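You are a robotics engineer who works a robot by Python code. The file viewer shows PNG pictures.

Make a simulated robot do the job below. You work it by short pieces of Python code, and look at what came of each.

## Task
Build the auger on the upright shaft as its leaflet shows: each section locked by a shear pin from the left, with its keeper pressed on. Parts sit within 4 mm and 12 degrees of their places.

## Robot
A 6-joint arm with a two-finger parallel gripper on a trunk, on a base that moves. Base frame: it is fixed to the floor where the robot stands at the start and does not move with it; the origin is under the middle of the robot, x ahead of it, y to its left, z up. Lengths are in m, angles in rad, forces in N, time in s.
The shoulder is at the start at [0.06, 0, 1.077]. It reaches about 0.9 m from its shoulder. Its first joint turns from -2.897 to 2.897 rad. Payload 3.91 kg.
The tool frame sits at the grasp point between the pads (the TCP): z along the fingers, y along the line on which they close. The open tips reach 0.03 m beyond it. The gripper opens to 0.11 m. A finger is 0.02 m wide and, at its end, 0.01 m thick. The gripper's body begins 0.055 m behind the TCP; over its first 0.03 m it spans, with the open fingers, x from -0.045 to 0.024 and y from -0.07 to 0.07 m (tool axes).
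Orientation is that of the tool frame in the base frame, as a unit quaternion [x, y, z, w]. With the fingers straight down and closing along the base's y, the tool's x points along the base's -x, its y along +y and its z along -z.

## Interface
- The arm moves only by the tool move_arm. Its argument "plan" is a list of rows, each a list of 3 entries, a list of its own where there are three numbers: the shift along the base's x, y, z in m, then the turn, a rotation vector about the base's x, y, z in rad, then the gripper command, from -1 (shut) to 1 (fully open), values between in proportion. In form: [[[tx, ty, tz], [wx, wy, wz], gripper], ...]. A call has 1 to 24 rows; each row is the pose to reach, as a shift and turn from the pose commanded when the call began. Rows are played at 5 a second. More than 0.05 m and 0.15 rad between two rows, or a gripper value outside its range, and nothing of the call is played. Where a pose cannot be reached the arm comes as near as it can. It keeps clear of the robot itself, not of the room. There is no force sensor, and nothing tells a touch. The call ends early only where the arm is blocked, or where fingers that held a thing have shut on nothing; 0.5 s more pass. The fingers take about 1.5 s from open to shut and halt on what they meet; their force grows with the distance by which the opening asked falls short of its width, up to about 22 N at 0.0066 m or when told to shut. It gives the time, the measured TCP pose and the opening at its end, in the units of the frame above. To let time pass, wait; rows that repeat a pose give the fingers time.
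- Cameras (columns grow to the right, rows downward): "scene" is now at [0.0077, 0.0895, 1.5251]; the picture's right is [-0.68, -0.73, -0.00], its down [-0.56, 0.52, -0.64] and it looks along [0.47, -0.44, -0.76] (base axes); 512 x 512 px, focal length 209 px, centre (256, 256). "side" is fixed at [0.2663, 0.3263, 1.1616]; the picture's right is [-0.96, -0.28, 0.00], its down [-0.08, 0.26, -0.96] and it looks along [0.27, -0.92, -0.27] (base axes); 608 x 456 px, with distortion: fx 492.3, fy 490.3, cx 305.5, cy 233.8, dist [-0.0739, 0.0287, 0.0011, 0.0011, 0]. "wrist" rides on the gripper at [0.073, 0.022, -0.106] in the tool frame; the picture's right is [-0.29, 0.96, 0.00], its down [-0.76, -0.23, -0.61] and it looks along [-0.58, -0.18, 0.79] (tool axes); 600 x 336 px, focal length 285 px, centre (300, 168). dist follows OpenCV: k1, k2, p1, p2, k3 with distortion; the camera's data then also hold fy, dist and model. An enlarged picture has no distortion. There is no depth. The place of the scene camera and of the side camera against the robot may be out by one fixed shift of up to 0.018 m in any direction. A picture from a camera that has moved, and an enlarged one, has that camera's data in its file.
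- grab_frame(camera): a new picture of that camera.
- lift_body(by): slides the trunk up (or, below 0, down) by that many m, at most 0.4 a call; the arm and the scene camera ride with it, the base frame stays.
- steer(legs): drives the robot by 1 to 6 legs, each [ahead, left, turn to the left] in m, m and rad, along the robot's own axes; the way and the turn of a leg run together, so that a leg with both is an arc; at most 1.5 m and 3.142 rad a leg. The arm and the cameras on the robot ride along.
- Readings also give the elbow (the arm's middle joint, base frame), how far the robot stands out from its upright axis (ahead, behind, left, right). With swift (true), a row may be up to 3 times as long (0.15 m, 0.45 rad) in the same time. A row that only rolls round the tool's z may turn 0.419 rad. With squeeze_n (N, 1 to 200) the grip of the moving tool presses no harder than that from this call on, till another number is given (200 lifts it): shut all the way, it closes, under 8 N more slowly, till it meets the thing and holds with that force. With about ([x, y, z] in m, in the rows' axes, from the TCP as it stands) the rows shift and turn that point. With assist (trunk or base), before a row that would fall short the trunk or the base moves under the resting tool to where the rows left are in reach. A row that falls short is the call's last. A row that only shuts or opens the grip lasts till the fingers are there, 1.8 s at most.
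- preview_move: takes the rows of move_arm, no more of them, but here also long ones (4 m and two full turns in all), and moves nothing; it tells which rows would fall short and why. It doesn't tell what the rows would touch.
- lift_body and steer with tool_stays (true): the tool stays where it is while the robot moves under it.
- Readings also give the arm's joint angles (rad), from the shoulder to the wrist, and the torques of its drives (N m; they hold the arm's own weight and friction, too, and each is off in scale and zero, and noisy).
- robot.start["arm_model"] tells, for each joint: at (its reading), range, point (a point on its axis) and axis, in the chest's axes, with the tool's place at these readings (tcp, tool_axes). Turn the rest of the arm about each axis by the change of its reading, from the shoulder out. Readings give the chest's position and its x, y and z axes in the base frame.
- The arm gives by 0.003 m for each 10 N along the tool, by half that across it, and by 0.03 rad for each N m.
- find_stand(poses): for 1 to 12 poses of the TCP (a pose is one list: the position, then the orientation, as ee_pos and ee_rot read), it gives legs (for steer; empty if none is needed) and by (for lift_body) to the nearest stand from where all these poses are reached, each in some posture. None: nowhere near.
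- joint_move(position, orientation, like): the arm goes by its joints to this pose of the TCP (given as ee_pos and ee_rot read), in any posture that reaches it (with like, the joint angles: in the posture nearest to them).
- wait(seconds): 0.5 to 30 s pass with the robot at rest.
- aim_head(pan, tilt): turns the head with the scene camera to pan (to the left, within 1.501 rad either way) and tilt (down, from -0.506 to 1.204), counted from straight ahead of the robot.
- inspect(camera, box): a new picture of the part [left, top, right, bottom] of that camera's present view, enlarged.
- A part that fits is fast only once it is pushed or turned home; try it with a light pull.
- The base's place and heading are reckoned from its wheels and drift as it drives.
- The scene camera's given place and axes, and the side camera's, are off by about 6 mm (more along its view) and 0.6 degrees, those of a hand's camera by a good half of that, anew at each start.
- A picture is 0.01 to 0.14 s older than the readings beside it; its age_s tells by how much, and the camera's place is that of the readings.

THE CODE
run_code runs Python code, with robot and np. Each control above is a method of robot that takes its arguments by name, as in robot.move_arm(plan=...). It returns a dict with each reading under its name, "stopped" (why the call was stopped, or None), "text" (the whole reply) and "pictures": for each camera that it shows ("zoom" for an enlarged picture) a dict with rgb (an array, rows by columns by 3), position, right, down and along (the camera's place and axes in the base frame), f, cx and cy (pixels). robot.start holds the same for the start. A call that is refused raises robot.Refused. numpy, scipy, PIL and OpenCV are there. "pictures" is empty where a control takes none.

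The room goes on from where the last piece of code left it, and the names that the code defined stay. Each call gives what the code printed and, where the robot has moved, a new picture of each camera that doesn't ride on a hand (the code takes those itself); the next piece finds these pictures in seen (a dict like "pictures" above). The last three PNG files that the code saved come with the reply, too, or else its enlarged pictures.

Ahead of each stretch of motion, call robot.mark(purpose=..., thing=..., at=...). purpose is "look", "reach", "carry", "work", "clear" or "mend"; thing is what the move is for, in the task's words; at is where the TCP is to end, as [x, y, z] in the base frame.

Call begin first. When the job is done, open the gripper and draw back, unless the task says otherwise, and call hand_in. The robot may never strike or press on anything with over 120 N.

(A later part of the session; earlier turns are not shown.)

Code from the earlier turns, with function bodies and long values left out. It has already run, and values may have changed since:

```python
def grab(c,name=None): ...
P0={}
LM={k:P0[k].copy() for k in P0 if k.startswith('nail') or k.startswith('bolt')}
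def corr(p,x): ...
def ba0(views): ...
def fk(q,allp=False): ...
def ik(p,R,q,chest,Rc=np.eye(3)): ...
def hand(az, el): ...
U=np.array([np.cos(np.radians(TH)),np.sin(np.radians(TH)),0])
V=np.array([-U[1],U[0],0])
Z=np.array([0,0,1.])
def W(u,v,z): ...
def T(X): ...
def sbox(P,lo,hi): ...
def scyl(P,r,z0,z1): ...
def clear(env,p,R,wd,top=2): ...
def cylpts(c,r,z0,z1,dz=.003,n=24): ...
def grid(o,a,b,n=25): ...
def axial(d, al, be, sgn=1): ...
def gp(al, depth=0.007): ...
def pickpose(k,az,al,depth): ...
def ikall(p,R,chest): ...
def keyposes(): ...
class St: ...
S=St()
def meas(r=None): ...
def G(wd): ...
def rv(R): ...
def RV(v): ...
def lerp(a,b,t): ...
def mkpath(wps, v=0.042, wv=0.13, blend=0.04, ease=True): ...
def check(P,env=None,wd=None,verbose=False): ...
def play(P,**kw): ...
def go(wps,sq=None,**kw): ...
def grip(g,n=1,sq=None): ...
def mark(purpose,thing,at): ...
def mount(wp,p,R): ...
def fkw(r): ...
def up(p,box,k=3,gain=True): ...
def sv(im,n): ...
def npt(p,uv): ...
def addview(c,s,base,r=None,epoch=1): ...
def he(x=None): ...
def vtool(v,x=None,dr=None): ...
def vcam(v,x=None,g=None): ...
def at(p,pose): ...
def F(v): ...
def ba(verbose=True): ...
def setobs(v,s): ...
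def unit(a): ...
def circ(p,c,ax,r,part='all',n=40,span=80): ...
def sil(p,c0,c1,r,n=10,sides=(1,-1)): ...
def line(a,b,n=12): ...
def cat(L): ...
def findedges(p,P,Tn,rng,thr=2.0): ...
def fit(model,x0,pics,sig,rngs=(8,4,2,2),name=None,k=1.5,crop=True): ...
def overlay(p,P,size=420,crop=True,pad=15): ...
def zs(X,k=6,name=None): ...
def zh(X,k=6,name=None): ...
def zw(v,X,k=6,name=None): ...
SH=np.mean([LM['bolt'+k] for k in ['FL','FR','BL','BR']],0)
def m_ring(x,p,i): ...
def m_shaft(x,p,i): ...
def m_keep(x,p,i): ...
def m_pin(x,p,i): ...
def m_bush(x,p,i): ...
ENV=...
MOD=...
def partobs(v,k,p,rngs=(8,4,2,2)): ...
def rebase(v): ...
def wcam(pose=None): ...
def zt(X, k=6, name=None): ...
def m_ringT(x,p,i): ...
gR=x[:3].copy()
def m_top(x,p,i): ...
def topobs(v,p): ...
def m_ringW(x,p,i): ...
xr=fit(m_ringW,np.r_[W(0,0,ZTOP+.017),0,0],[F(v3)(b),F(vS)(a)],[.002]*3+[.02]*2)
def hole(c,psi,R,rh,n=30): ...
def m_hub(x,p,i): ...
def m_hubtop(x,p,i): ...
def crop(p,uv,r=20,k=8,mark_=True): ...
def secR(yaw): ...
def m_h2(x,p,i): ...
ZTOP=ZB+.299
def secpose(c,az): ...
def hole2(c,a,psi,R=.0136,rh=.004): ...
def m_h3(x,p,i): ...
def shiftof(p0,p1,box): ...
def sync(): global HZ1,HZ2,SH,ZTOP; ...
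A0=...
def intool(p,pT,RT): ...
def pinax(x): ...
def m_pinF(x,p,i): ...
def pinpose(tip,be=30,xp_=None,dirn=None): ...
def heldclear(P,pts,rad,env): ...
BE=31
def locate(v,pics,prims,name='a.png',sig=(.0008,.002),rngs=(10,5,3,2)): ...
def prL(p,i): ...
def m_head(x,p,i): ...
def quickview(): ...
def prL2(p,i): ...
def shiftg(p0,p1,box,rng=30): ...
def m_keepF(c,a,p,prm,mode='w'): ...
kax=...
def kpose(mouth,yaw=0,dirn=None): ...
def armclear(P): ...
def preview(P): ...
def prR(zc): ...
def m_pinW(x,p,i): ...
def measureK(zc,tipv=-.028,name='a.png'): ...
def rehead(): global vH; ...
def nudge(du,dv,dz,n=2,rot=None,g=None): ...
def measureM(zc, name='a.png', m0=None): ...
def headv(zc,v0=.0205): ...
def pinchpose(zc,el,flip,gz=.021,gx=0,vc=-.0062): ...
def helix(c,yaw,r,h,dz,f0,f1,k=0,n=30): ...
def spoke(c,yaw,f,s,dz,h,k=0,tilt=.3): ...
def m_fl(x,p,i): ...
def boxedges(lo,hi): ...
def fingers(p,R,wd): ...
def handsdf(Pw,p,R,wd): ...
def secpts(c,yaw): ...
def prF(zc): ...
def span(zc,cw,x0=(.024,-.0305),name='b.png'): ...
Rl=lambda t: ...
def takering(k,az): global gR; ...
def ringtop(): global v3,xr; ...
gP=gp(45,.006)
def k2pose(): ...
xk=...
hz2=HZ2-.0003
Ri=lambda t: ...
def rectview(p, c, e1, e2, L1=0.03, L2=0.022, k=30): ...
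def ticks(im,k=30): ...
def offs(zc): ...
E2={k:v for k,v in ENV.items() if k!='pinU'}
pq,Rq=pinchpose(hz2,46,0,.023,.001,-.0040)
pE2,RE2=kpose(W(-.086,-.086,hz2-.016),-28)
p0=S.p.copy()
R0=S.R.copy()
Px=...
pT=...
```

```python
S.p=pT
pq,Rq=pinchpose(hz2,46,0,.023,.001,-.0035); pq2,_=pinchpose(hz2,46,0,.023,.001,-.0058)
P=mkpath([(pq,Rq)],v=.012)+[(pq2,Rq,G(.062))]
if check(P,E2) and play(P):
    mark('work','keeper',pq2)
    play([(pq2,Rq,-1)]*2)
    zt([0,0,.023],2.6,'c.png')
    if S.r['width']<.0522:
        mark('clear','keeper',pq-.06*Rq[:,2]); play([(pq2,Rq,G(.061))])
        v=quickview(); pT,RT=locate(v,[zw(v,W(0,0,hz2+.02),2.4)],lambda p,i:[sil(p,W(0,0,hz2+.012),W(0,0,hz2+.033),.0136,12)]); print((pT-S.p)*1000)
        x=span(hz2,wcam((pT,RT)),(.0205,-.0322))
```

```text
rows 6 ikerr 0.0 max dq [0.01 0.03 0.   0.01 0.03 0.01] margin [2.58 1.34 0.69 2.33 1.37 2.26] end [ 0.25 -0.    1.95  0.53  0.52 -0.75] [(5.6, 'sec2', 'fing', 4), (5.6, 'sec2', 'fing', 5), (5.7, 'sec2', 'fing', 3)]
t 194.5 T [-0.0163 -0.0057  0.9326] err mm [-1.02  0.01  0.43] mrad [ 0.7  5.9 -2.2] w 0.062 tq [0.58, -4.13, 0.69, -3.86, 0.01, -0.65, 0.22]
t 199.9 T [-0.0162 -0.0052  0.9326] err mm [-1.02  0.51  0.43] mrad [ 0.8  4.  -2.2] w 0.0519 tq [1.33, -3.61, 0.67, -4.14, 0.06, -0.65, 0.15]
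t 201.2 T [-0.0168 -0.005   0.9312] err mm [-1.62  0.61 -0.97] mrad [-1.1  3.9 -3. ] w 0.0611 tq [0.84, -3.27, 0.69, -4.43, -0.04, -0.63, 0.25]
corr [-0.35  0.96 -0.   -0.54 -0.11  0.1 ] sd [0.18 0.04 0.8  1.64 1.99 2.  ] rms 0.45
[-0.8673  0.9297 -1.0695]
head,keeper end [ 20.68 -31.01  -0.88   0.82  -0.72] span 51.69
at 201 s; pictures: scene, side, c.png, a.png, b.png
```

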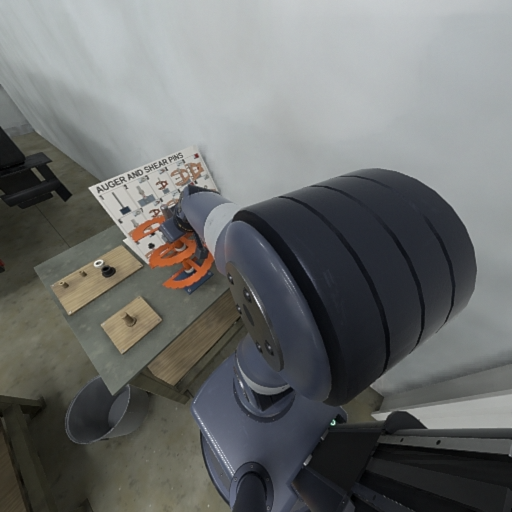

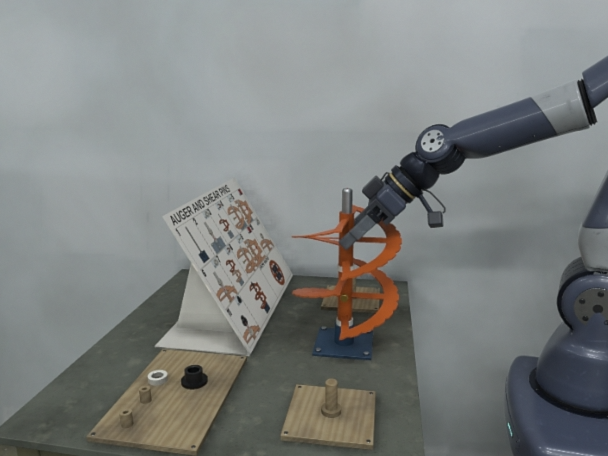

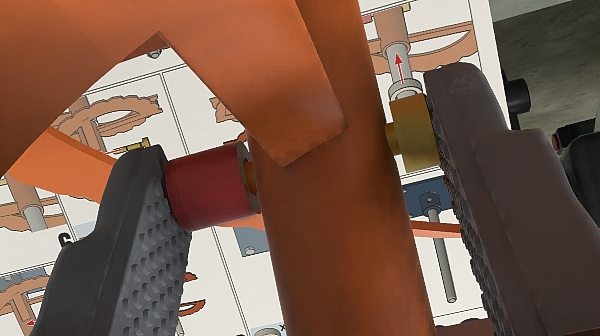

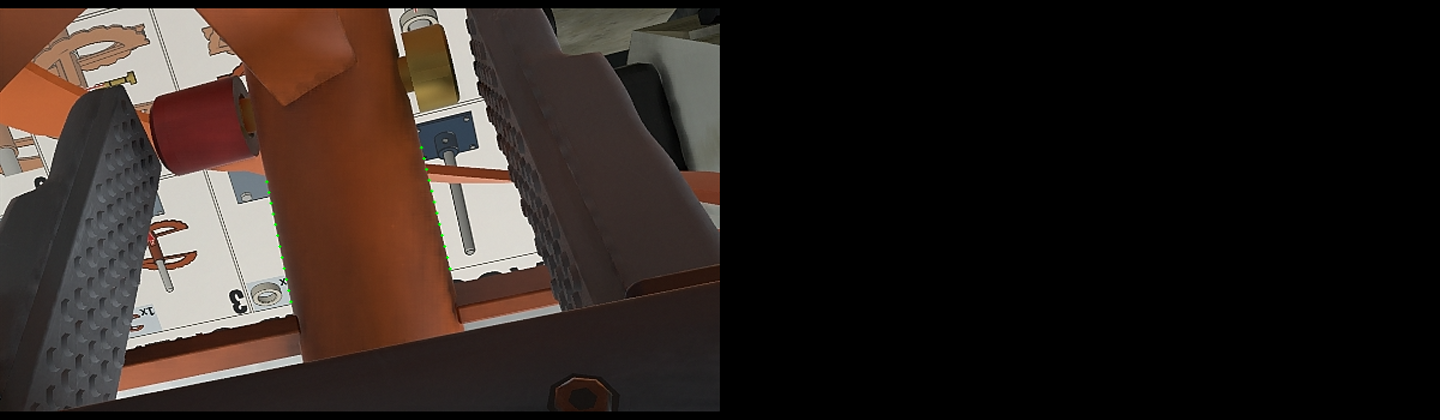

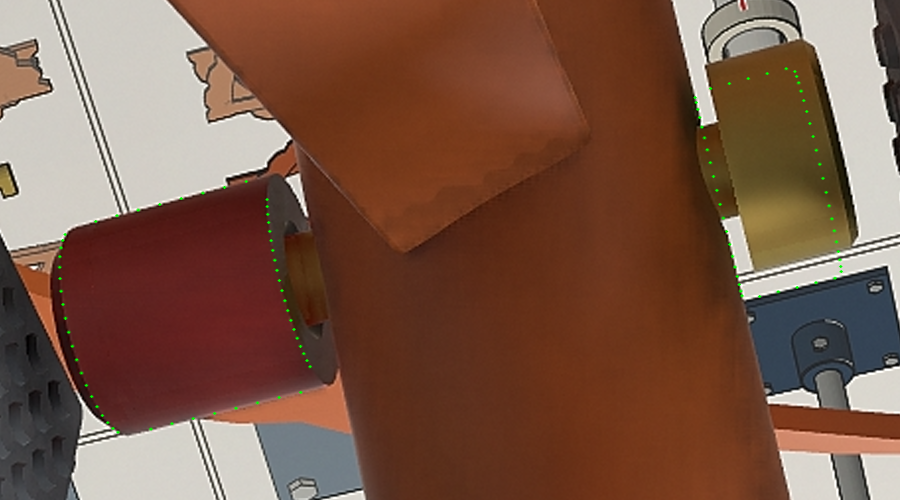

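```python
x=span(hz2,wcam((pT,RT)),(.0218,-.031),'c.png')
S.p=S.p+np.array([-.0007,.0008,-.0003])
pr,Rr=pinpose(W(0,-.0265,hz2-.0002),BE)
Rl=lambda t: lerp((pr,Rq,0),(pr,Rr,0),t)[1]
P=mkpath([(pq-.0015*V-.008*Rq[:,2],Rq,None,.008),(pq-.05*Rq[:,2],Rq,None,.018),(W(-.062,.025,1.0),Rl(.2),G(.05),.025),(W(-.056,.07,1.0),Rl(.8),G(.022)),(pr+.028*V-.035*U+.028*Z,Rr,None,.025),(pr+.006*V-.011*Rr[:,2],Rr,None,.015)],blend=.02,v=.03)
if check(P,E2,verbose=True) and preview(P):
    if play(P[:4]):
        mark('reach','shear pin',pr); play(P[4:])
    def prU2(p,i):
        c=W(0,0,hz2)
        if i==0: return [sil(p,c-Z*.033,c-Z*.015,.0136,10),sil(p,c+Z*.022,c+Z*.036,.0136,10),circ(p,c-Z*.05,Z,.0136,(-70,70))]
        if i==1: return [sil(p,c+Z*.055,c+Z*.088,.0095,20),circ(p,c+Z*.05,Z,.0136,(-60,60))]
    v=quickview(); pT,RT=locate(v,[zw(v,W(0,0,hz2-.005),2.6),zw(v,W(0,0,hz2+.07),2.6)],prU2); print((pT-S.p)*1000,rv(RT@S.R.T)*1000)
```

```text
head,keeper end [ 21.71 -30.81  -1.78   1.02  -0.4 ] span 52.51
0 [-0.0183 -0.005   0.9348] [ 0.2509 -0.0177  1.9539  0.5249  0.5343 -0.7379] 0.0 (5.9, 'sec2', 'fing', 0)
1 [-0.0257 -0.0047  0.9429] [ 0.2606 -0.0491  1.9544  0.5095  0.5656 -0.7238] 0.0 (6.0, 'sec2', 'fing', 1)
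2 [-0.0368 -0.0042  0.9545] [ 0.2754 -0.0948  1.9546  0.4908  0.6122 -0.7067] 0.0 (6.2, 'sec2', 'tip', 2)
3 [-0.0484 -0.0002  0.9689] [ 0.2609 -0.1496  1.9472  0.4047  0.6578 -0.645 ] 0.0 (9.6, 'sec2', 'tip', 3)
4 [-0.0558  0.0102  0.9834] [ 0.174  -0.1979  1.9278  0.1917  0.6908 -0.5023] 0.0 (20.4, 'hub2', 'tip', 4)
5 [-0.0589  0.0196  0.9923] [ 0.0757 -0.2203  1.9116 -0.0159  0.7227 -0.3734] 0.0 (21.7, 'shaft', 'tip', 5)
6 [-0.06    0.027   0.9965] [-0.0186 -0.2255  1.903  -0.2045  0.7566 -0.269 ] 0.0 (20.8, 'shaft', 'tip', 6)
7 [-0.0602  0.0335  0.9987] [-0.1089 -0.2211  1.8989 -0.3757  0.798  -0.1842] 0.0 (19.7, 'shaft', 'tip', 7)
8 [-0.0599  0.0396  0.9997] [-0.1942 -0.2097  1.8985 -0.5287  0.8461 -0.1187] 0.0 (20.3, 'shaft', 'tip', 8)
9 [-0.0593  0.0453  1.    ] [-0.2735 -0.1928  1.9012 -0.6643  0.8986 -0.0714] 0.0 (23.0, 'shaft', 'tip', 9)
10 [-0.0585  0.051   1.    ] [-0.3467 -0.1721  1.9063 -0.784   0.9541 -0.0404] 0.0 (27.4, 'shaft', 'tip', 10)
11 [-0.0577  0.0564  0.9994] [-0.4133 -0.1479  1.9146 -0.8907  1.0093 -0.0226] 0.0 (32.3, 'shaft', 'tip', 11)
12 [-0.0567  0.0616  0.9976] [-0.4723 -0.1202  1.9274 -0.988   1.061  -0.0137] 0.0 (36.5, 'shaft', 'tip', 12)
13 [-0.0555  0.0663  0.994 ] [-0.5231 -0.0881  1.9461 -1.0794  1.1068 -0.0087] 0.0 (35.2, 'sec2', 'tip', 13)
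14 [-0.0539  0.0699  0.9865] [-0.5638 -0.0488  1.9741 -1.1703  1.1425  0.0014] 0.0 (31.2, 'sec2', 'tip', 14)
15 [-0.0511  0.0712  0.9697] [-0.5889  0.0091  2.0205 -1.2726  1.1599  0.0393] 0.0 (19.7, 'sec2', 'tip', 15)
16 [-0.0447  0.0699  0.9507] [-0.5914  0.0811  2.0581 -1.3705  1.1634  0.0892] 0.0 (7.7, 'sec2', 'tip', 16)
17 [-0.0349  0.0654  0.9388] [-0.5647  0.1312  2.0621 -1.4208  1.1399  0.1262] 0.0 (8.7, 'sec2', 'tip', 17)
18 [-0.0247  0.0602  0.9302] [-0.5326  0.1697  2.0543 -1.4528  1.1103  0.1561] 0.0 (6.6, 'sec2', 'fing', 18)
19 [-0.0197  0.0577  0.9258] [-0.5172  0.1892  2.0496 -1.469   1.0966  0.1711] 0.0 (7.0, 'sec2', 'fing', 19)
rows 20 ikerr 0.0 max dq [0.1  0.07 0.05 0.21 0.06 0.14] margin [2.27 1.24 0.59 1.39 0.84 2.26] end [-0.52  0.19  2.05 -1.47  1.1   0.17] [(5.9, 'sec2', 'fing', 0), (6.0, 'sec2', 'fing', 1), (6.2, 'sec2', 'tip', 2)]
every row is in reach
t 202.5 T [-0.0488 -0.0014  0.9705] err mm [-0.2  -1.23  1.61] mrad [ 1.4 -1.6 -4.7] w 0.0611 tq [0.99, -1.51, 0.97, -4.31, 0.05, -0.75, 0.21]
t 206.1 T [-0.0187  0.0565  0.9259] err mm [ 1.14 -1.08  0.1 ] mrad [ 0.2 -1.8  3.9] w 0.0213 tq [0.18, -5.06, 0.73, -2.65, -0.83, 0.76, 0.03]
corr [ 0.16  0.18 -0.53 -0.61  1.12  0.08] sd [0.13 0.06 0.04 0.45 0.97 1.98] rms 0.42
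[ 2.0214 -0.6135 -0.3179] [ 0.3157 -0.7283  2.6563]
at 206 s; pictures: scene, side, c.png, a.png
```

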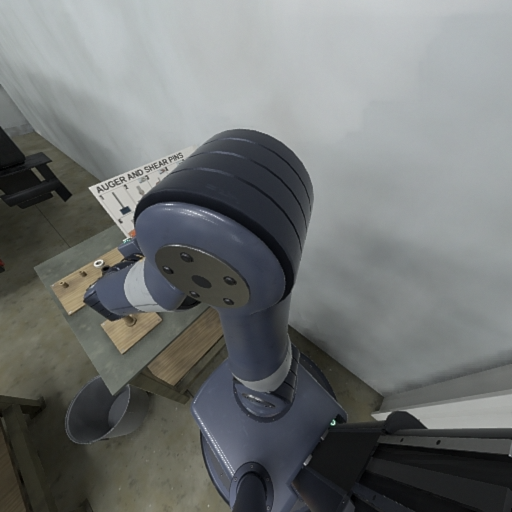

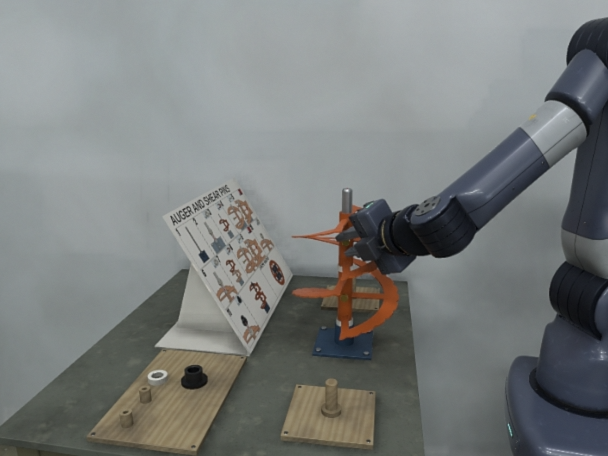

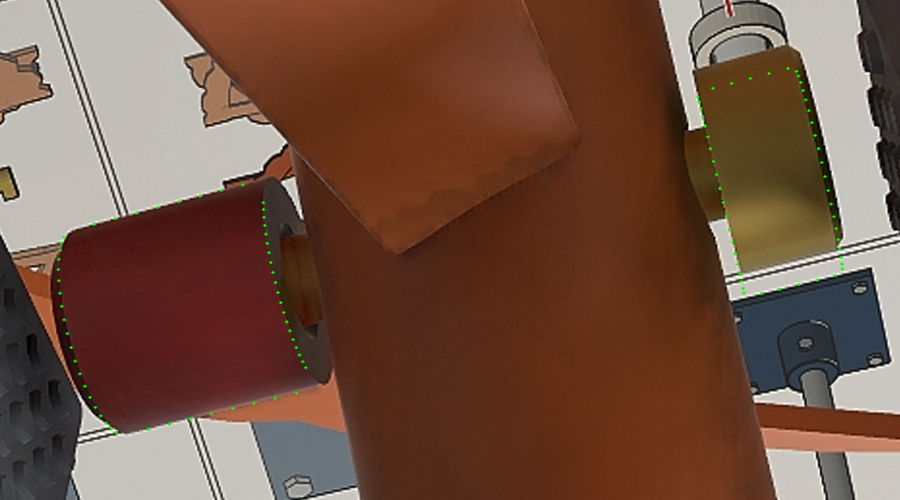

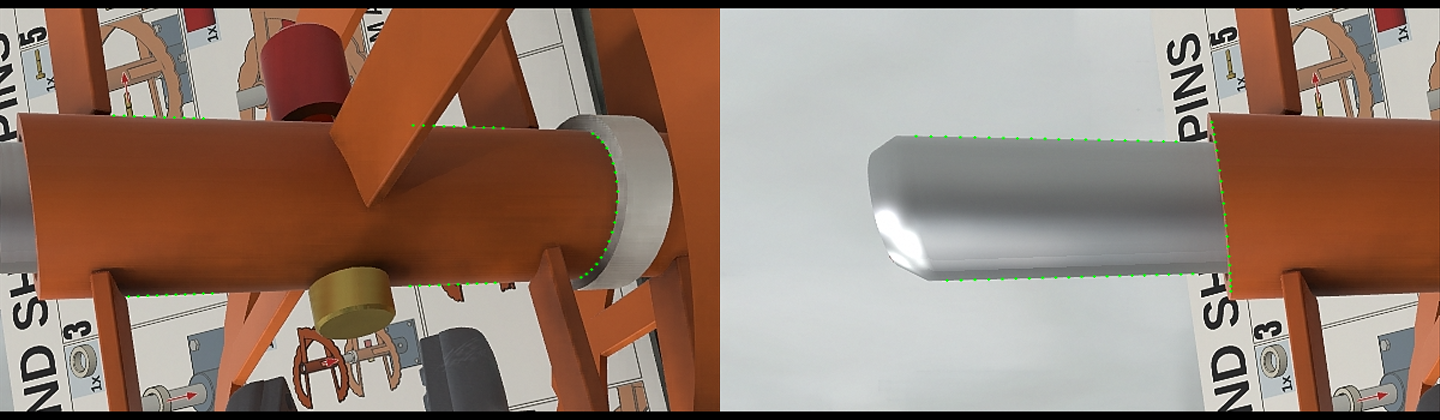

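```python
S.p=pT
play(mkpath([(pr,Rr,G(.021))],v=.008))
play([(pr,Rr,-1)])
q0=zt(gP-A0*.026,2.6,'a.png')
mark('work','shear pin',pr+.005*V)
nudge(0,4.8,0,n=3)
q1=zt(gP-A0*.026,2.6,'b.png')
```

```text
t 207.0 T [-0.0138  0.044   0.9228] err mm [-0.95 -0.04  0.89] mrad [ 0.2 -1.8  3.9] w 0.0213 tq [1.13, -4.84, 0.16, -3.08, -0.95, 0.59, 0.18]
t 207.8 T [-0.0137  0.0444  0.9225] err mm [-0.85  0.36  0.59] mrad [ 0.3 -0.2  1.9] w 0.0122 tq [0.25, -5.04, 0.54, -2.75, -0.85, 0.69, 0.08]
t 208.6 T [-0.0136  0.0463  0.9217] err mm [-0.44 -2.5  -0.21] mrad [-2.7  0.4 -1.9] w 0.0122 tq [-1.49, -4.43, 0.74, -2.52, -0.72, -0.15, 0.23]
at 209 s; pictures: scene, side, a.png, b.png
```

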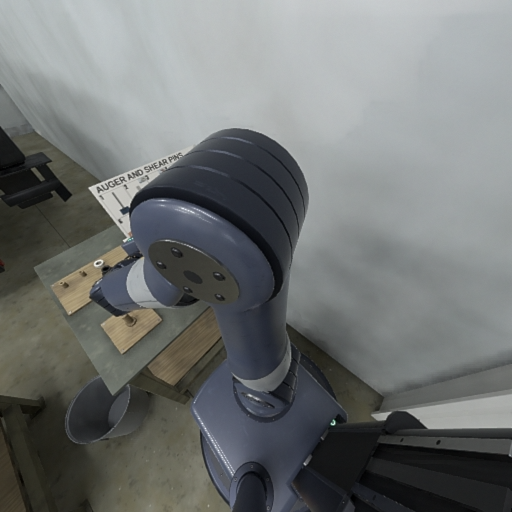

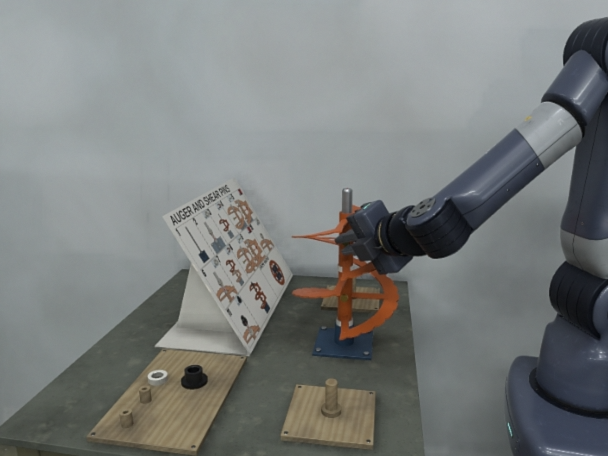

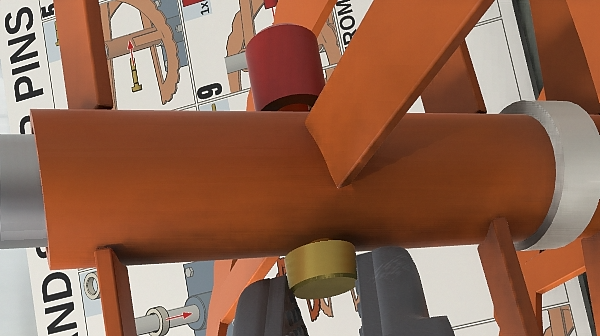

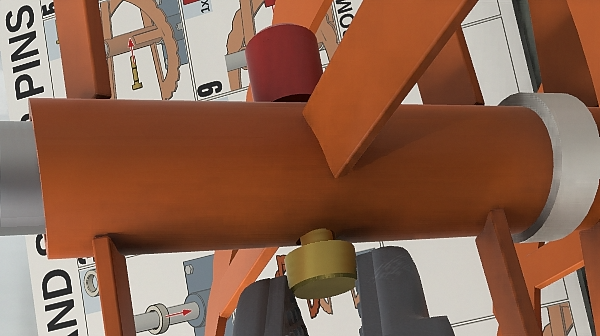

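```python
nudge(0,-6.5,0,n=4); zt(gP-A0*.026,2.6,'b.png')
ENV['pinU']=np.r_[cat([circ(dict(position=W(-1,0,1)),W(0,v_,hz2),V,.0075) for v_ in (.02,.014,-.017,-.025,-.033)])[0]]
best=[]
for az in (5,0,-5,-10,-15,-20,-30):
    c_=clear({k:v for k,v in ENV.items() if k not in('ring2','table')},*pickpose('ring2',az,45,.009),.044,3); print(az,c_); best.append((min(c_[0][0],9),-az))
AZ2=-max(best)[1]; print(AZ2)
pg,Rg=pickpose('ring2',AZ2,45,.009); p0=S.p.copy()
S.g=G(.021); Rm1=lerp((p0,Rr,0),(pg,Rg,0),.55)[1]
P=mkpath([(p0+.010*V-.018*Rr[:,2],None,None,.015),(p0+.028*V-.036*U+.032*Z,None,None,.025),(p0+.08*V-.03*U+.09*Z,None),(W(.12,.20,.97),Rm1,G(.044)),(pg+[-.02,.0,.08],Rg),(pg+[0,0,.026],Rg,None,.025)],blend=.03,wv=.14)
S.g=-1
ac=armclear(P); print(ac)
if check(P,ENV) and preview(P) and ac[0][0]>15:
    print(sorted([clear(ENV,p,R,.044,1)[0]+(i,) for i,(p,R,g) in enumerate(P) if i>5])[:3])
    mark('clear','shear pin',P[5][0]); play([(p0,Rr,G(.021))]+P[:6]); mark('reach','spacer',pg); play(P[6:])
    v19=quickview(); x=fit(MOD['ring'],P0['ring2'],[zw(v19,P0['ring2']-[0,0,.005],3.5)],.002,rngs=(14,6,3,2),name='c.png'); d=x-P0['ring2']; print(d*1000,fit.rms,(vtool(v19)[0]-S.p)*1000); grab('wrist','a.png')
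```

```text
t 209.7 T [-0.0145  0.0429  0.9218] err mm [-1.67  0.45 -0.11] mrad [ 0.9 -2.   6.4] w 0.0122 tq [1.52, -5.28, 0.38, -2.03, -0.56, 0.96, 0.21]
5 [(12.7, 'h1', 'fing'), (17.2, 'h1', 'tip'), (21.6, 'bush', 'fing')]
0 [(10.6, 'h1', 'fing'), (16.2, 'h1', 'tip'), (19.3, 'bush', 'fing')]
-5 [(8.8, 'h1', 'fing'), (14.8, 'h1', 'tip'), (17.4, 'bush', 'fing')]
-10 [(7.1, 'h1', 'fing'), (13.1, 'h1', 'tip'), (16.0, 'bush', 'fing')]
-15 [(6.1, 'h1', 'fing'), (11.9, 'h1', 'tip'), (14.3, 'bush', 'fing')]
-20 [(6.0, 'h1', 'fing'), (11.6, 'h1', 'tip'), (12.5, 'bush', 'fing')]
-30 [(8.1, 'bush', 'fing'), (8.3, 'h1', 'fing'), (13.4, 'h1', 'tip')]
0
[(27, 'sec2', 19), (31, 'sec2', 18), (39, 'sec2', 17)]
rows 20 ikerr 0.0 max dq [0.07 0.08 0.12 0.07 0.11 0.09] margin [2.14 1.1  0.59 1.35 0.69 2.11] end [-0.34  0.96  1.12 -0.68  0.39  0.89] [(3.7, 'pinU', 'tip', 0), (7.5, 'sec2', 'fing', 1), (7.6, 'sec2', 'tip', 2)]
every row is in reach
[(18.9, 'ring2', 'tip', 19), (24.6, 'h1', 'tip', 18), (25.8, 'sec2', 'tip', 6)]
t 212.5 T [-0.019   0.1349  1.0056] err mm [-0.64  0.99  0.01] mrad [-3.1  0.9  3.8] w 0.0246 tq [0.87, -5.38, 0.47, -3.38, -1.1, 0.24, 0.16]
t 216.5 T [0.2824 0.1924 0.7628] err mm [-0.11 -1.14 -1.62] mrad [-4.5 -0.5  0.3] w 0.0442 tq [0.41, -15.65, 0.72, -3.9, -0.38, -0.57, 0.14]
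[-0.0185 -0.5052  0.3796] 0.4991772243441432 [ 0.5063 -1.074  -0.7093]
at 217 s; pictures: scene, side, b.png, c.png, a.png
```

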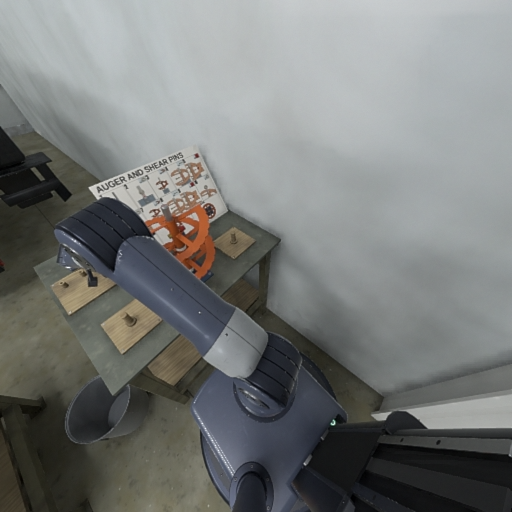

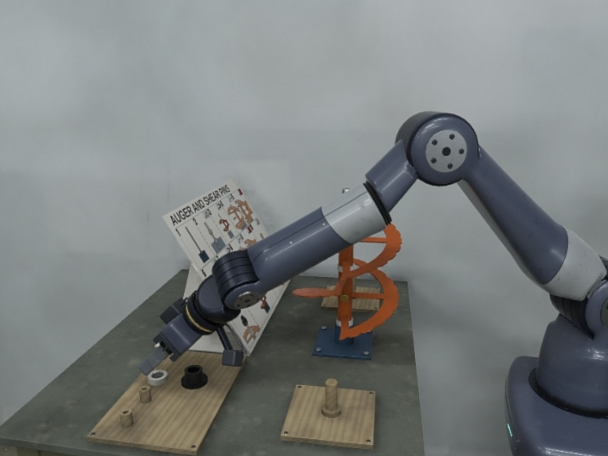

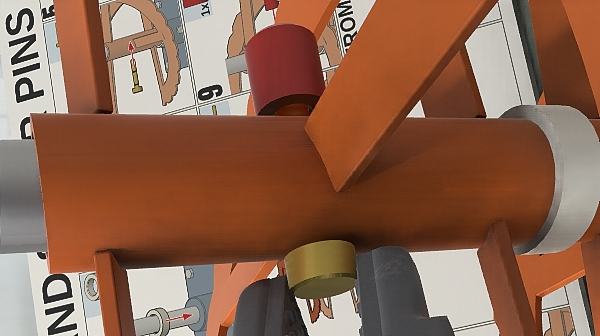

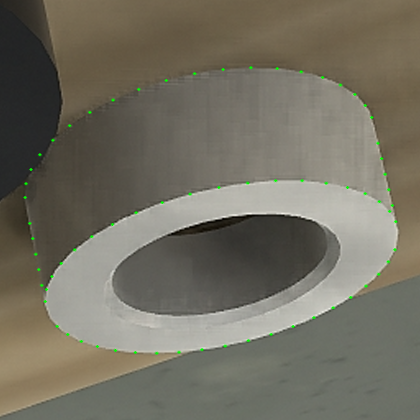

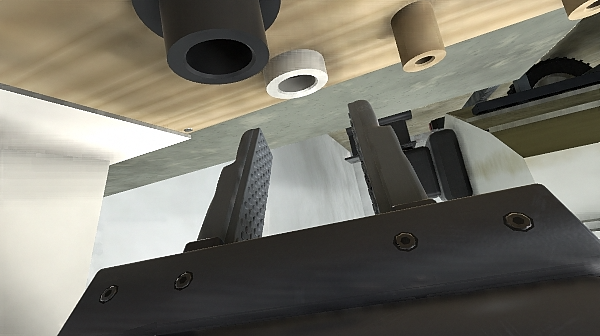

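```python
rebase(v19); S.p=S.p-d
ac=armclear([(pg,Rg,0)]); print(ac)
if ac[0][0]>10 and takering('ring2',AZ2):
    Rs=hand(-28,45); pt=W(0,0,ZTOP+.018)-Rs@gR
    print(clear(ENV,W(0,0,hz2+.06)-Rs@gR,Rs,.046,4))
    P=mkpath([(S.p+[0,0.005,.10],None),(W(.16,.16,1.03),hand(-20,45)),(pt+[.035,.045,.014],Rs),(pt,Rs,None,.025)],blend=.06)
    ac=armclear(P); print(ac,heldclear(P,gR[None],.02,{k:v for k,v in ENV.items() if k!='shaft'}))
    cl=min(clear(ENV,p,R,.032,1)[0][0] for p,R,g in P)
    if check(P,ENV,.032) and preview(P) and cl>8 and ac[0][0]>10:
        mark('carry','spacer',W(0,0,hz2+.06)-Rs@gR); play(P); pT,RT=ringtop()
```

```text
[(23, 'sec2', 0), (78, 'sec1', 0), (106, 'hub2', 0)]
t 218.1 T [0.2813 0.193  0.7389] err mm [-1.31 -0.64  0.48] mrad [ 6.   1.4 -4. ] w 0.0308 tq [0.75, -15.74, 0.71, -4.13, -0.33, -0.41, 0.18]
[ 0.0037  0.0001  0.0241  0.0103 -0.0002] [0.0036 0.     0.0236] 0.6182914317426171
[(9.5, 'hub2', 'tip'), (13.2, 'shaft', 'tip'), (13.4, 'sec2', 'tip'), (14.2, 'shaft', 'fing')]
[(26, 'sec2', 0), (38, 'sec2', 1), (55, 'sec2', 2)] [(np.float64(22.9), 'table', 0), (np.float64(29.5), 'bush', 0), (np.float64(29.6), 'h1', 0), (np.float64(42.8), 'hub2', 15)]
rows 16 ikerr 0.0 max dq [0.05 0.09 0.08 0.11 0.09 0.12] margin [2.45 1.06 0.99 2.1  0.98 2.02] end [-0.13 -0.08  1.66 -0.53  0.94  0.8 ] [(11.4, 'shaft', 'tip', 15), (12.4, 'shaft', 'tip', 14), (17.9, 'shaft', 'tip', 13)]
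every row is in reach
t 222.3 T [-0.0126  0.0092  1.0465] err mm [-0.91  0.77  0.7 ] mrad [ 2.3 -8.7  2.9] w 0.0305 tq [1.19, -2.47, 1.06, -5.09, -0.61, -0.74, 0.15]
corr [-0.84  0.79  0.49  0.45 -0.85  0.02] sd [0.2  0.15 0.1  1.4  1.58 2.  ] rms 0.6
ring [  -0.45    1.89 1027.22] [-0.0071  0.0042] top [  -0.1245    0.2773 1008.1664] in hand [ 0.0033 -0.0001  0.0249]
at 222 s; pictures: scene, side, c.png, a.png, b.png
```

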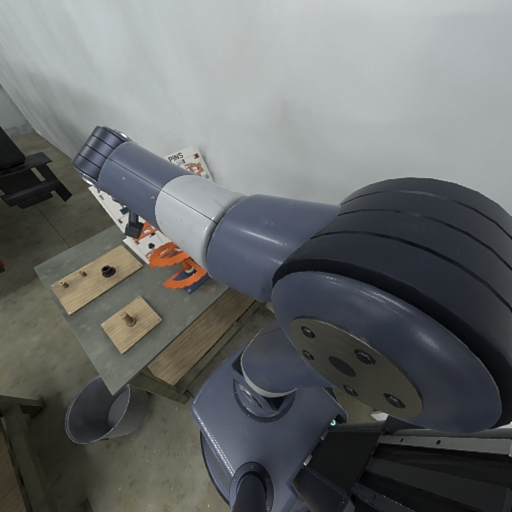

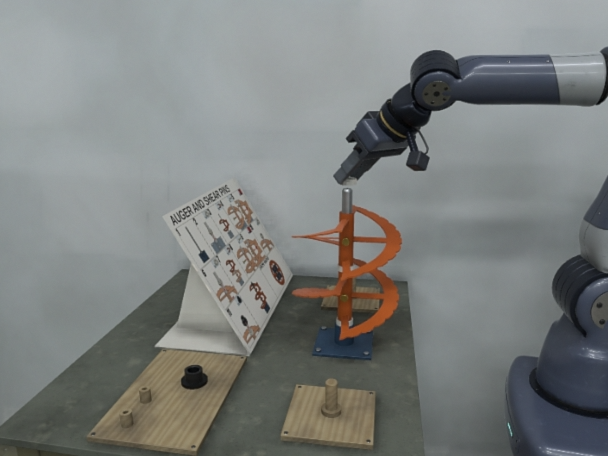

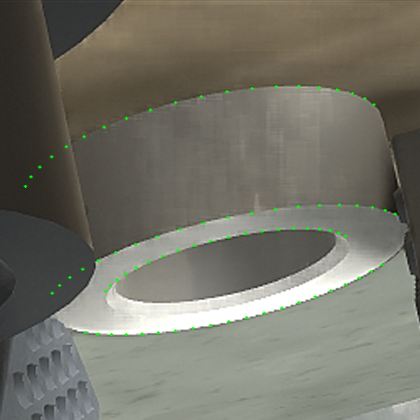

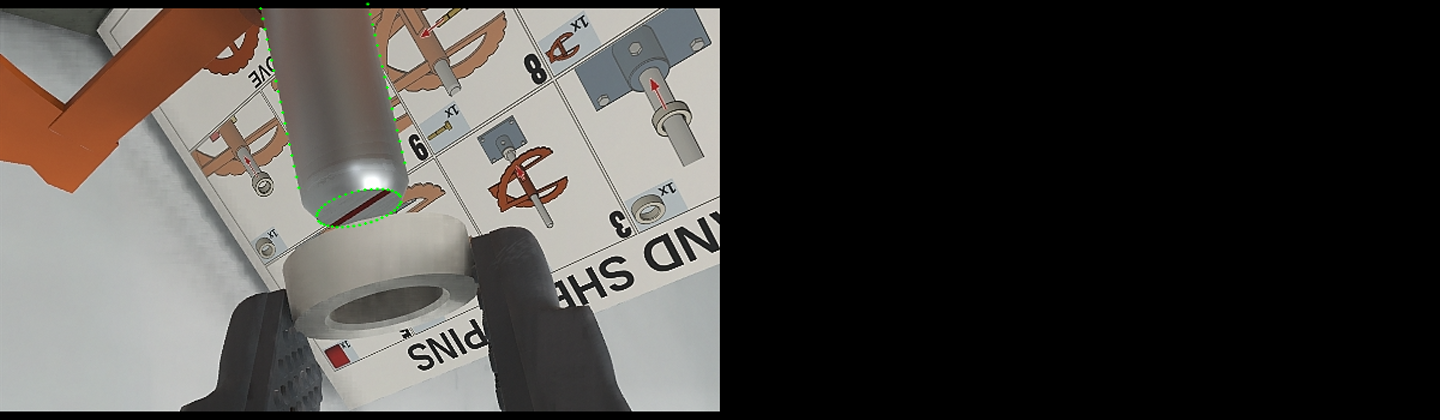

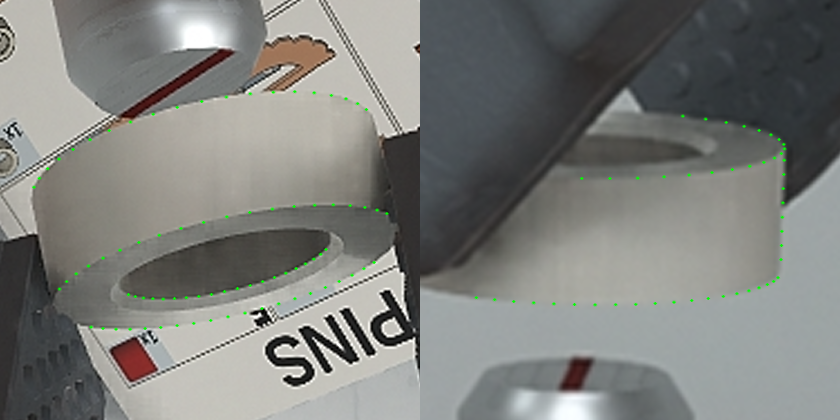

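```python
S.p=xr[:3]-.0003*V-Rs@gR
pe_=W(0,0,hz2+.0603)-Rs@gR
P=mkpath([(W(0,0,ZTOP+.012)-Rs@gR,Rs,None,.005),(W(0,0,ZTOP-.012)-Rs@gR,Rs,None,.008),(pe_,Rs,None,.010)],blend=.003)
q0=zt(gR,3.5)
if check(P,ENV,.032) and play(P):
    zs(W(0,0,hz2+.06),name='b.png'); q1=zt(gR,3.5); print(shiftg(q0,q1,[180,50,400,130],15))
    if abs(meas()[0][2]-pe_[2])<.002:
        pg,Rg=pickpose('bush',-30,45,.014); print(clear({k:v for k,v in ENV.items() if k!='table'},pg,Rg,.044,4))
        p0=S.p.copy(); S.g=G(.046)
        P=mkpath([(p0+[-.008,.006,.06],None,None,.025),(W(.05,.12,1.06),None),(W(.17,.20,.96),Rg,G(.044)),(pg+[-.005,.0,.09],Rg),(pg+[0,0,.024],Rg,None,.025)],blend=.04)
        S.g=-1; ac=armclear(P+[(pg,Rg,0)]); print(ac)
        cl=min(clear(ENV,p,R,.045,1)[0][0] for p,R,g in P)
        if check(P,ENV) and preview(P) and ac[0][0]>15 and cl>6:
            mark('clear','spacer',P[2][0]); play([(p0,Rs,G(.046))]+P[:4]); mark('reach','bushing',pg); play(P[4:])
            v20=quickview(); x=fit(MOD['bush'],P0['bush'],[zw(v20,P0['bush']-[0,0,.012],2.6)],.002,rngs=(12,6,3,2),name='c.png'); d=x-P0['bush']; print(d*1000,fit.rms,(vtool(v20)[0]-S.p)*1000); grab('wrist','a.png')
```

```text
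rows 8 ikerr 0.0 max dq [0.   0.01 0.02 0.01 0.02 0.02] margin [2.73 1.38 0.86 2.26 1.06 2.09] end [-0.13 -0.05  1.79 -0.6   0.81  0.91] [(3.0, 'hub2', 'tip', 7), (6.2, 'shaft', 'tip', 2), (6.2, 'shaft', 'tip', 3)]
t 224.2 T [-0.0123  0.0085  0.9958] err mm [-0.51  0.07  0.9 ] mrad [  4.4 -11.2   2. ] w 0.0305 tq [1.36, -2.24, 0.94, -3.54, -0.75, -0.02, 0.15]
(array([2.4, 7.6]), 0.54)
[(5.3, 'bush', 'tip'), (17.1, 'bush', 'fing'), (43.9, 'h1', 'tip'), (44.2, 'h1', 'fing')]
[(78, 'sec2', 16), (81, 'sec2', 15), (84, 'sec2', 14)]
rows 16 ikerr 0.0 max dq [0.1  0.11 0.08 0.05 0.09 0.1 ] margin [2.34 1.13 0.85 1.92 0.88 1.41] end [-0.48  0.93  1.16 -0.95  0.83  1.6 ] [(12.7, 'shaft', 'tip', 1), (13.5, 'shaft', 'tip', 0), (13.6, 'bush', 'tip', 15)]
every row is in reach
t 226.2 T [0.0124 0.0629 1.0579] err mm [-0.94 -1.95  0.59] mrad [5.7 1.5 1. ] w 0.0455 tq [0.68, -4.23, 0.57, -4.75, -0.71, -0.58, 0.1]
t 229.1 T [0.2218 0.195  0.7712] err mm [-0.8  -0.01 -0.18] mrad [ 1.1 -7.   4. ] w 0.0455 tq [0.48, -14.41, 1.11, -4.0, -0.59, 0.02, 0.16]
[ 0.6293 -0.8851  0.2849] 0.3360356278300739 [-0.1077 -0.2522 -0.7672]
at 229 s; pictures: scene, side, b.png, c.png, a.png
```

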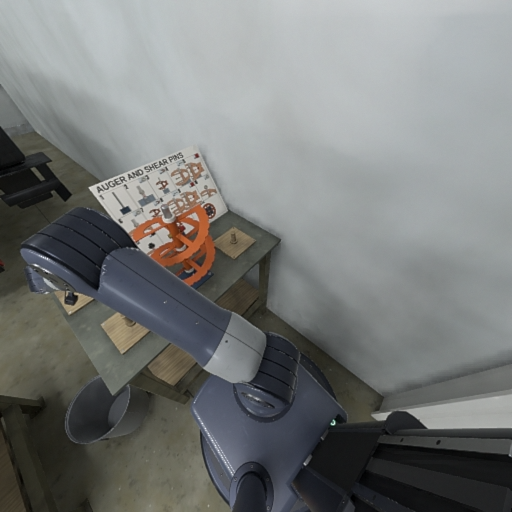

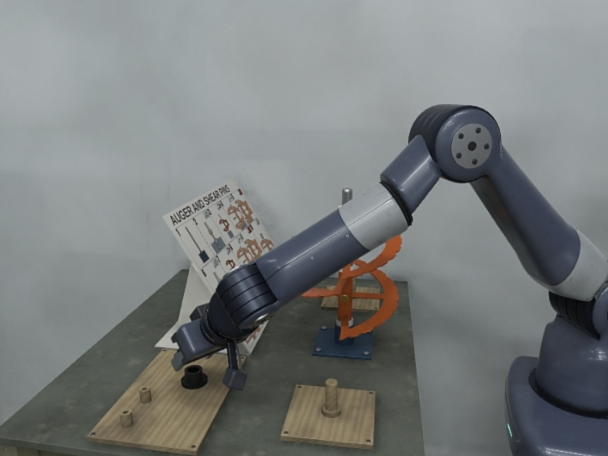

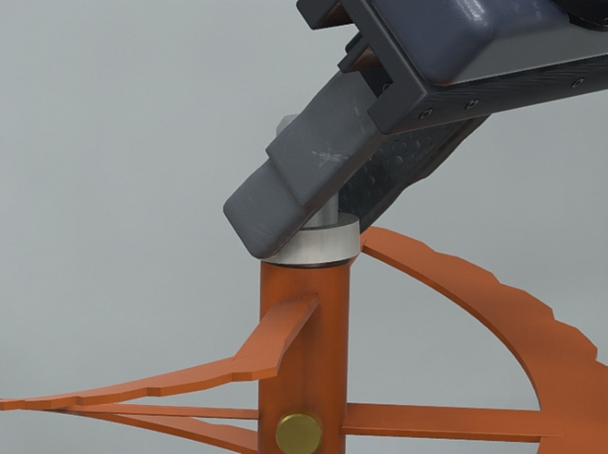

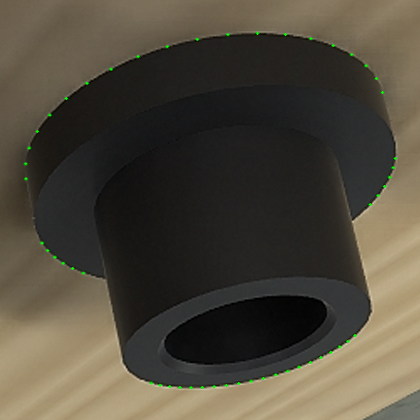

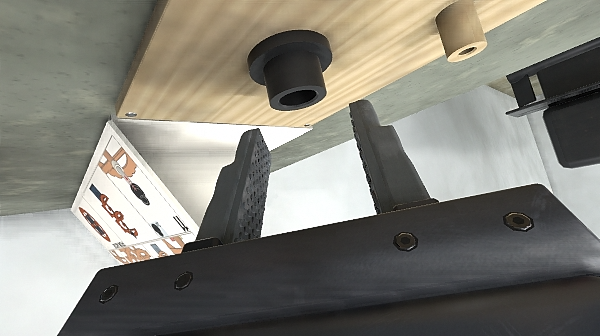

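```python
rebase(v20); S.p=S.p-d
if play(mkpath([(pg,Rg,G(.042))],v=.012)+[(pg,Rg,-1)]) and abs(S.r['width']-.029)<.0012:
    gB=gp(45,.014); ENV.pop('bush')
    def m_bushG(c,a,p): return [circ(p,c,a,.015,'far',span=55),circ(p,c,a,.015,'near',span=55),circ(p,c-a*.024,a,.022,'near'),sil(p,c-a*.023,c-a*.019,.022,5)]
    x=fit(lambda x,p,i:m_bushG(x[:3],pinax(x),p),np.r_[gB,0,0],[zt(gB-A0*.012,2.8)],[.001]*3+[.01]*2,name='c.png'); print(x,gB,fit.rms); gB=x[:3].copy()
    ENV['ringT']=cylpts(SH,.016,hz2+.05,hz2+.06)
    pt=W(0,0,ZTOP+.032)-Rs@gB
    P=mkpath([(S.p+[0,0,.11],None),(W(.14,.16,1.035),Rs),(pt+[.03,.045,.014],Rs),(pt,Rs,None,.025)],blend=.06)
    ac=armclear(P); print(ac,heldclear(P,circ(dict(position=np.array([.1,0,0])),gB-A0*.024,A0,.022)[0],0,{k:v for k,v in ENV.items() if k!='table'}))
    if check(P,ENV,.03) and preview(P) and ac[0][0]>10:
        mark('carry','bushing',W(0,0,hz2+.084)-Rs@gB); play(P)
        v3=quickview(); b=zw(v3,W(0,0,ZTOP+.005),2.0); a=zs(W(0,0,ZTOP+.005))
        pT,RT=locate(v3,[b],lambda p,i:[sil(p,LM['top']-Z*.028,LM['top']-Z*.006,.0095,20),circ(p,LM['top'],Z,.0075,'near',span=50)]); b=at(b,wcam((pT,RT)))
        xr=fit(lambda x,p,i:m_bushG(x[:3],unit([x[3],x[4],1]),p)[(0 if i==0 else 2):],np.r_[pT+RT@gB,0,0],[b,a],[.002]*3+[.02]*2,name='b.png'); print((T(xr[:3])*1000).round(2),xr[3:],T(pT+RT@gB)*1000)
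```

```text
t 231.2 T [0.222  0.1953 0.7478] err mm [-0.6   0.29  0.42] mrad [0.8 6.1 2.3] w 0.029 tq [0.76, -15.31, 0.24, -3.52, -0.65, 0.11, 0.12]
[ 0.0006 -0.      0.0194 -0.0046 -0.0063] [0.0001 0.     0.0201] 0.5492263230464268
[(81, 'sec2', 0), (89, 'sec2', 1), (101, 'sec2', 2)] [(np.float64(11.2), 'shaft', 13), (np.float64(14.5), 'shaft', 14), (np.float64(17.1), 'shaft', 12), (np.float64(35.6), 'shaft', 11)]
rows 15 ikerr 0.0 max dq [0.06 0.1  0.09 0.06 0.05 0.09] margin [2.38 1.1  1.01 1.89 0.89 1.36] end [-0.12 -0.07  1.64 -0.52  0.96  0.78] [(18.7, 'shaft', 'tip', 14), (20.9, 'shaft', 'tip', 13), (26.7, 'shaft', 'tip', 12)]
every row is in reach
t 235.4 T [-0.0098  0.0082  1.0561] err mm [0.87 0.65 1.86] mrad [ 3.4  1.3 -4.5] w 0.029 tq [0.19, -2.85, 0.34, -4.32, -0.63, -0.76, 0.19]
corr [-0.4   0.27  0.01  0.23  0.11  0.  ] sd [0.25 0.19 0.15 1.66 1.81 2.  ] rms 0.55
[   1.33   -0.05 1041.67] [-0.0039 -0.0031] [   1.0623    0.1978 1041.8318]
at 235 s; pictures: scene, side, c.png, a.png, b.png
```

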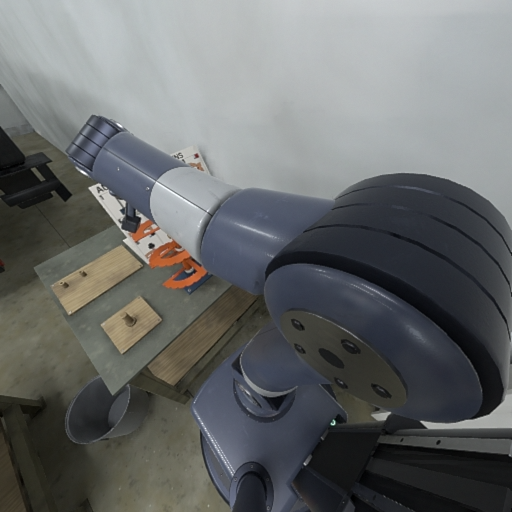

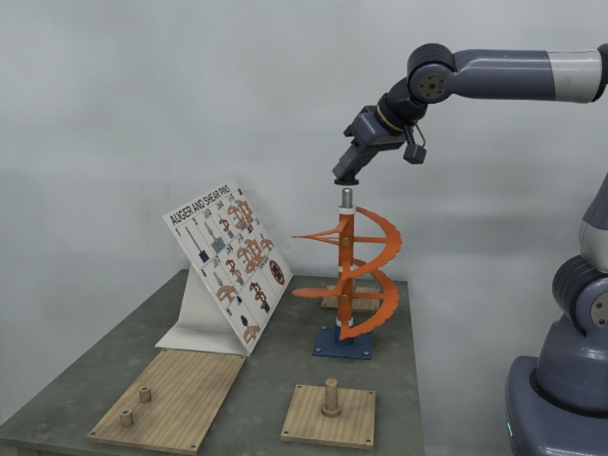

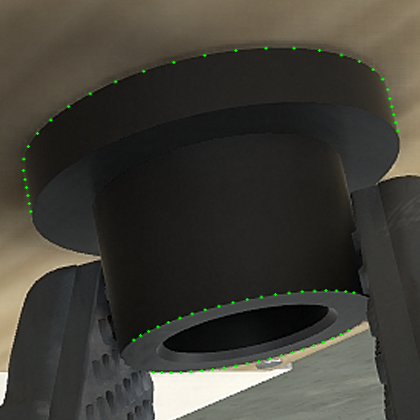

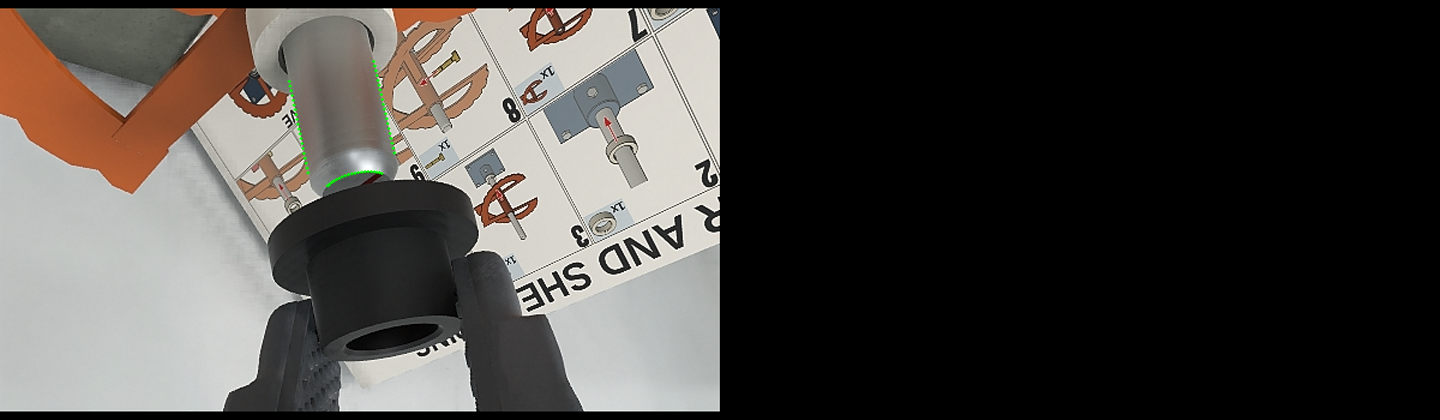

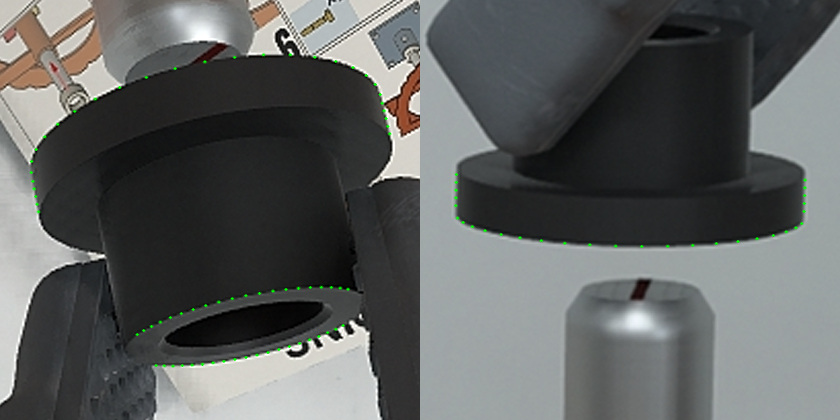

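```python
print(S.p, T(S.p), S.g)
print(T(xr[:3]), gB, ZTOP, hz2)
zs(W(0,0,ZTOP+.0),name='a.png')
zh(W(0,0,ZTOP+.0),name='b.png')
grab('wrist','c.png');
```

```text
[ 0.4273 -0.5338  1.0542] [-0.0108  0.0077  1.0542] -1.0
[ 0.0013 -0.      1.0417] [ 0.0006 -0.      0.0194] 1.0081303996826496 0.9149303996826497
at 235 s; pictures: a.png, b.png, c.png
```

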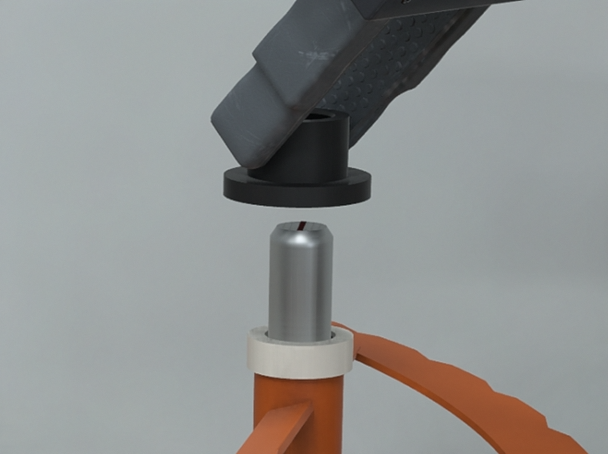

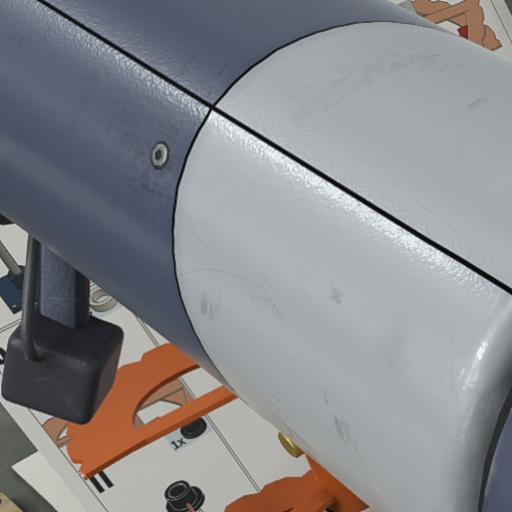

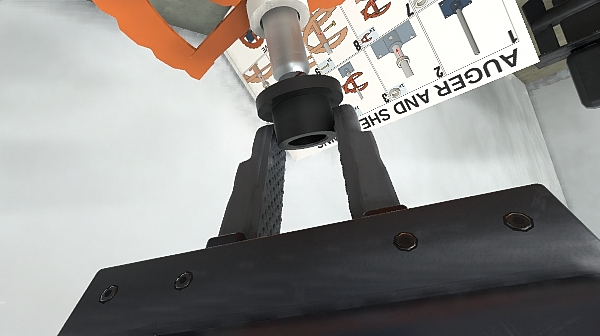

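```python
old=S.p.copy()
S.p=xr[:3]-.0003*V-Rs@gB
print('rebase mm',((S.p-old)*1000).round(2))
pe_=W(0,0,hz2+.084)-Rs@gB
P=mkpath([(W(0,0,ZTOP+.026)-Rs@gB,Rs,None,.005),(pe_,Rs,None,.008)],blend=.003)
print(len(P),[T(p+Rs@gB).round(4).tolist() for p,_,_ in P])
play(P)
zs(W(0,0,hz2+.075),name='a.png')
grab('wrist','c.png');
```

```text
rebase mm [ 1.36 -0.17  1.54]
7 [[0.0009, -0.0002, 1.0393], [0.0001, -0.0, 1.034], [0.0, 0.0, 1.0264], [0.0, 0.0, 1.0185], [0.0, 0.0, 1.0107], [0.0, 0.0, 1.0029], [0.0, 0.0, 0.9989]]
t 237.1 T [-0.012   0.0068  1.0147] err mm [-1.13 -1.05  1.66] mrad [ 3.6 -2.5 -1.6] w 0.029 tq [1.67, -3.03, 0.62, -3.53, -0.64, 0.8, 0.05]
at 237 s; pictures: scene, side, a.png, c.png
```

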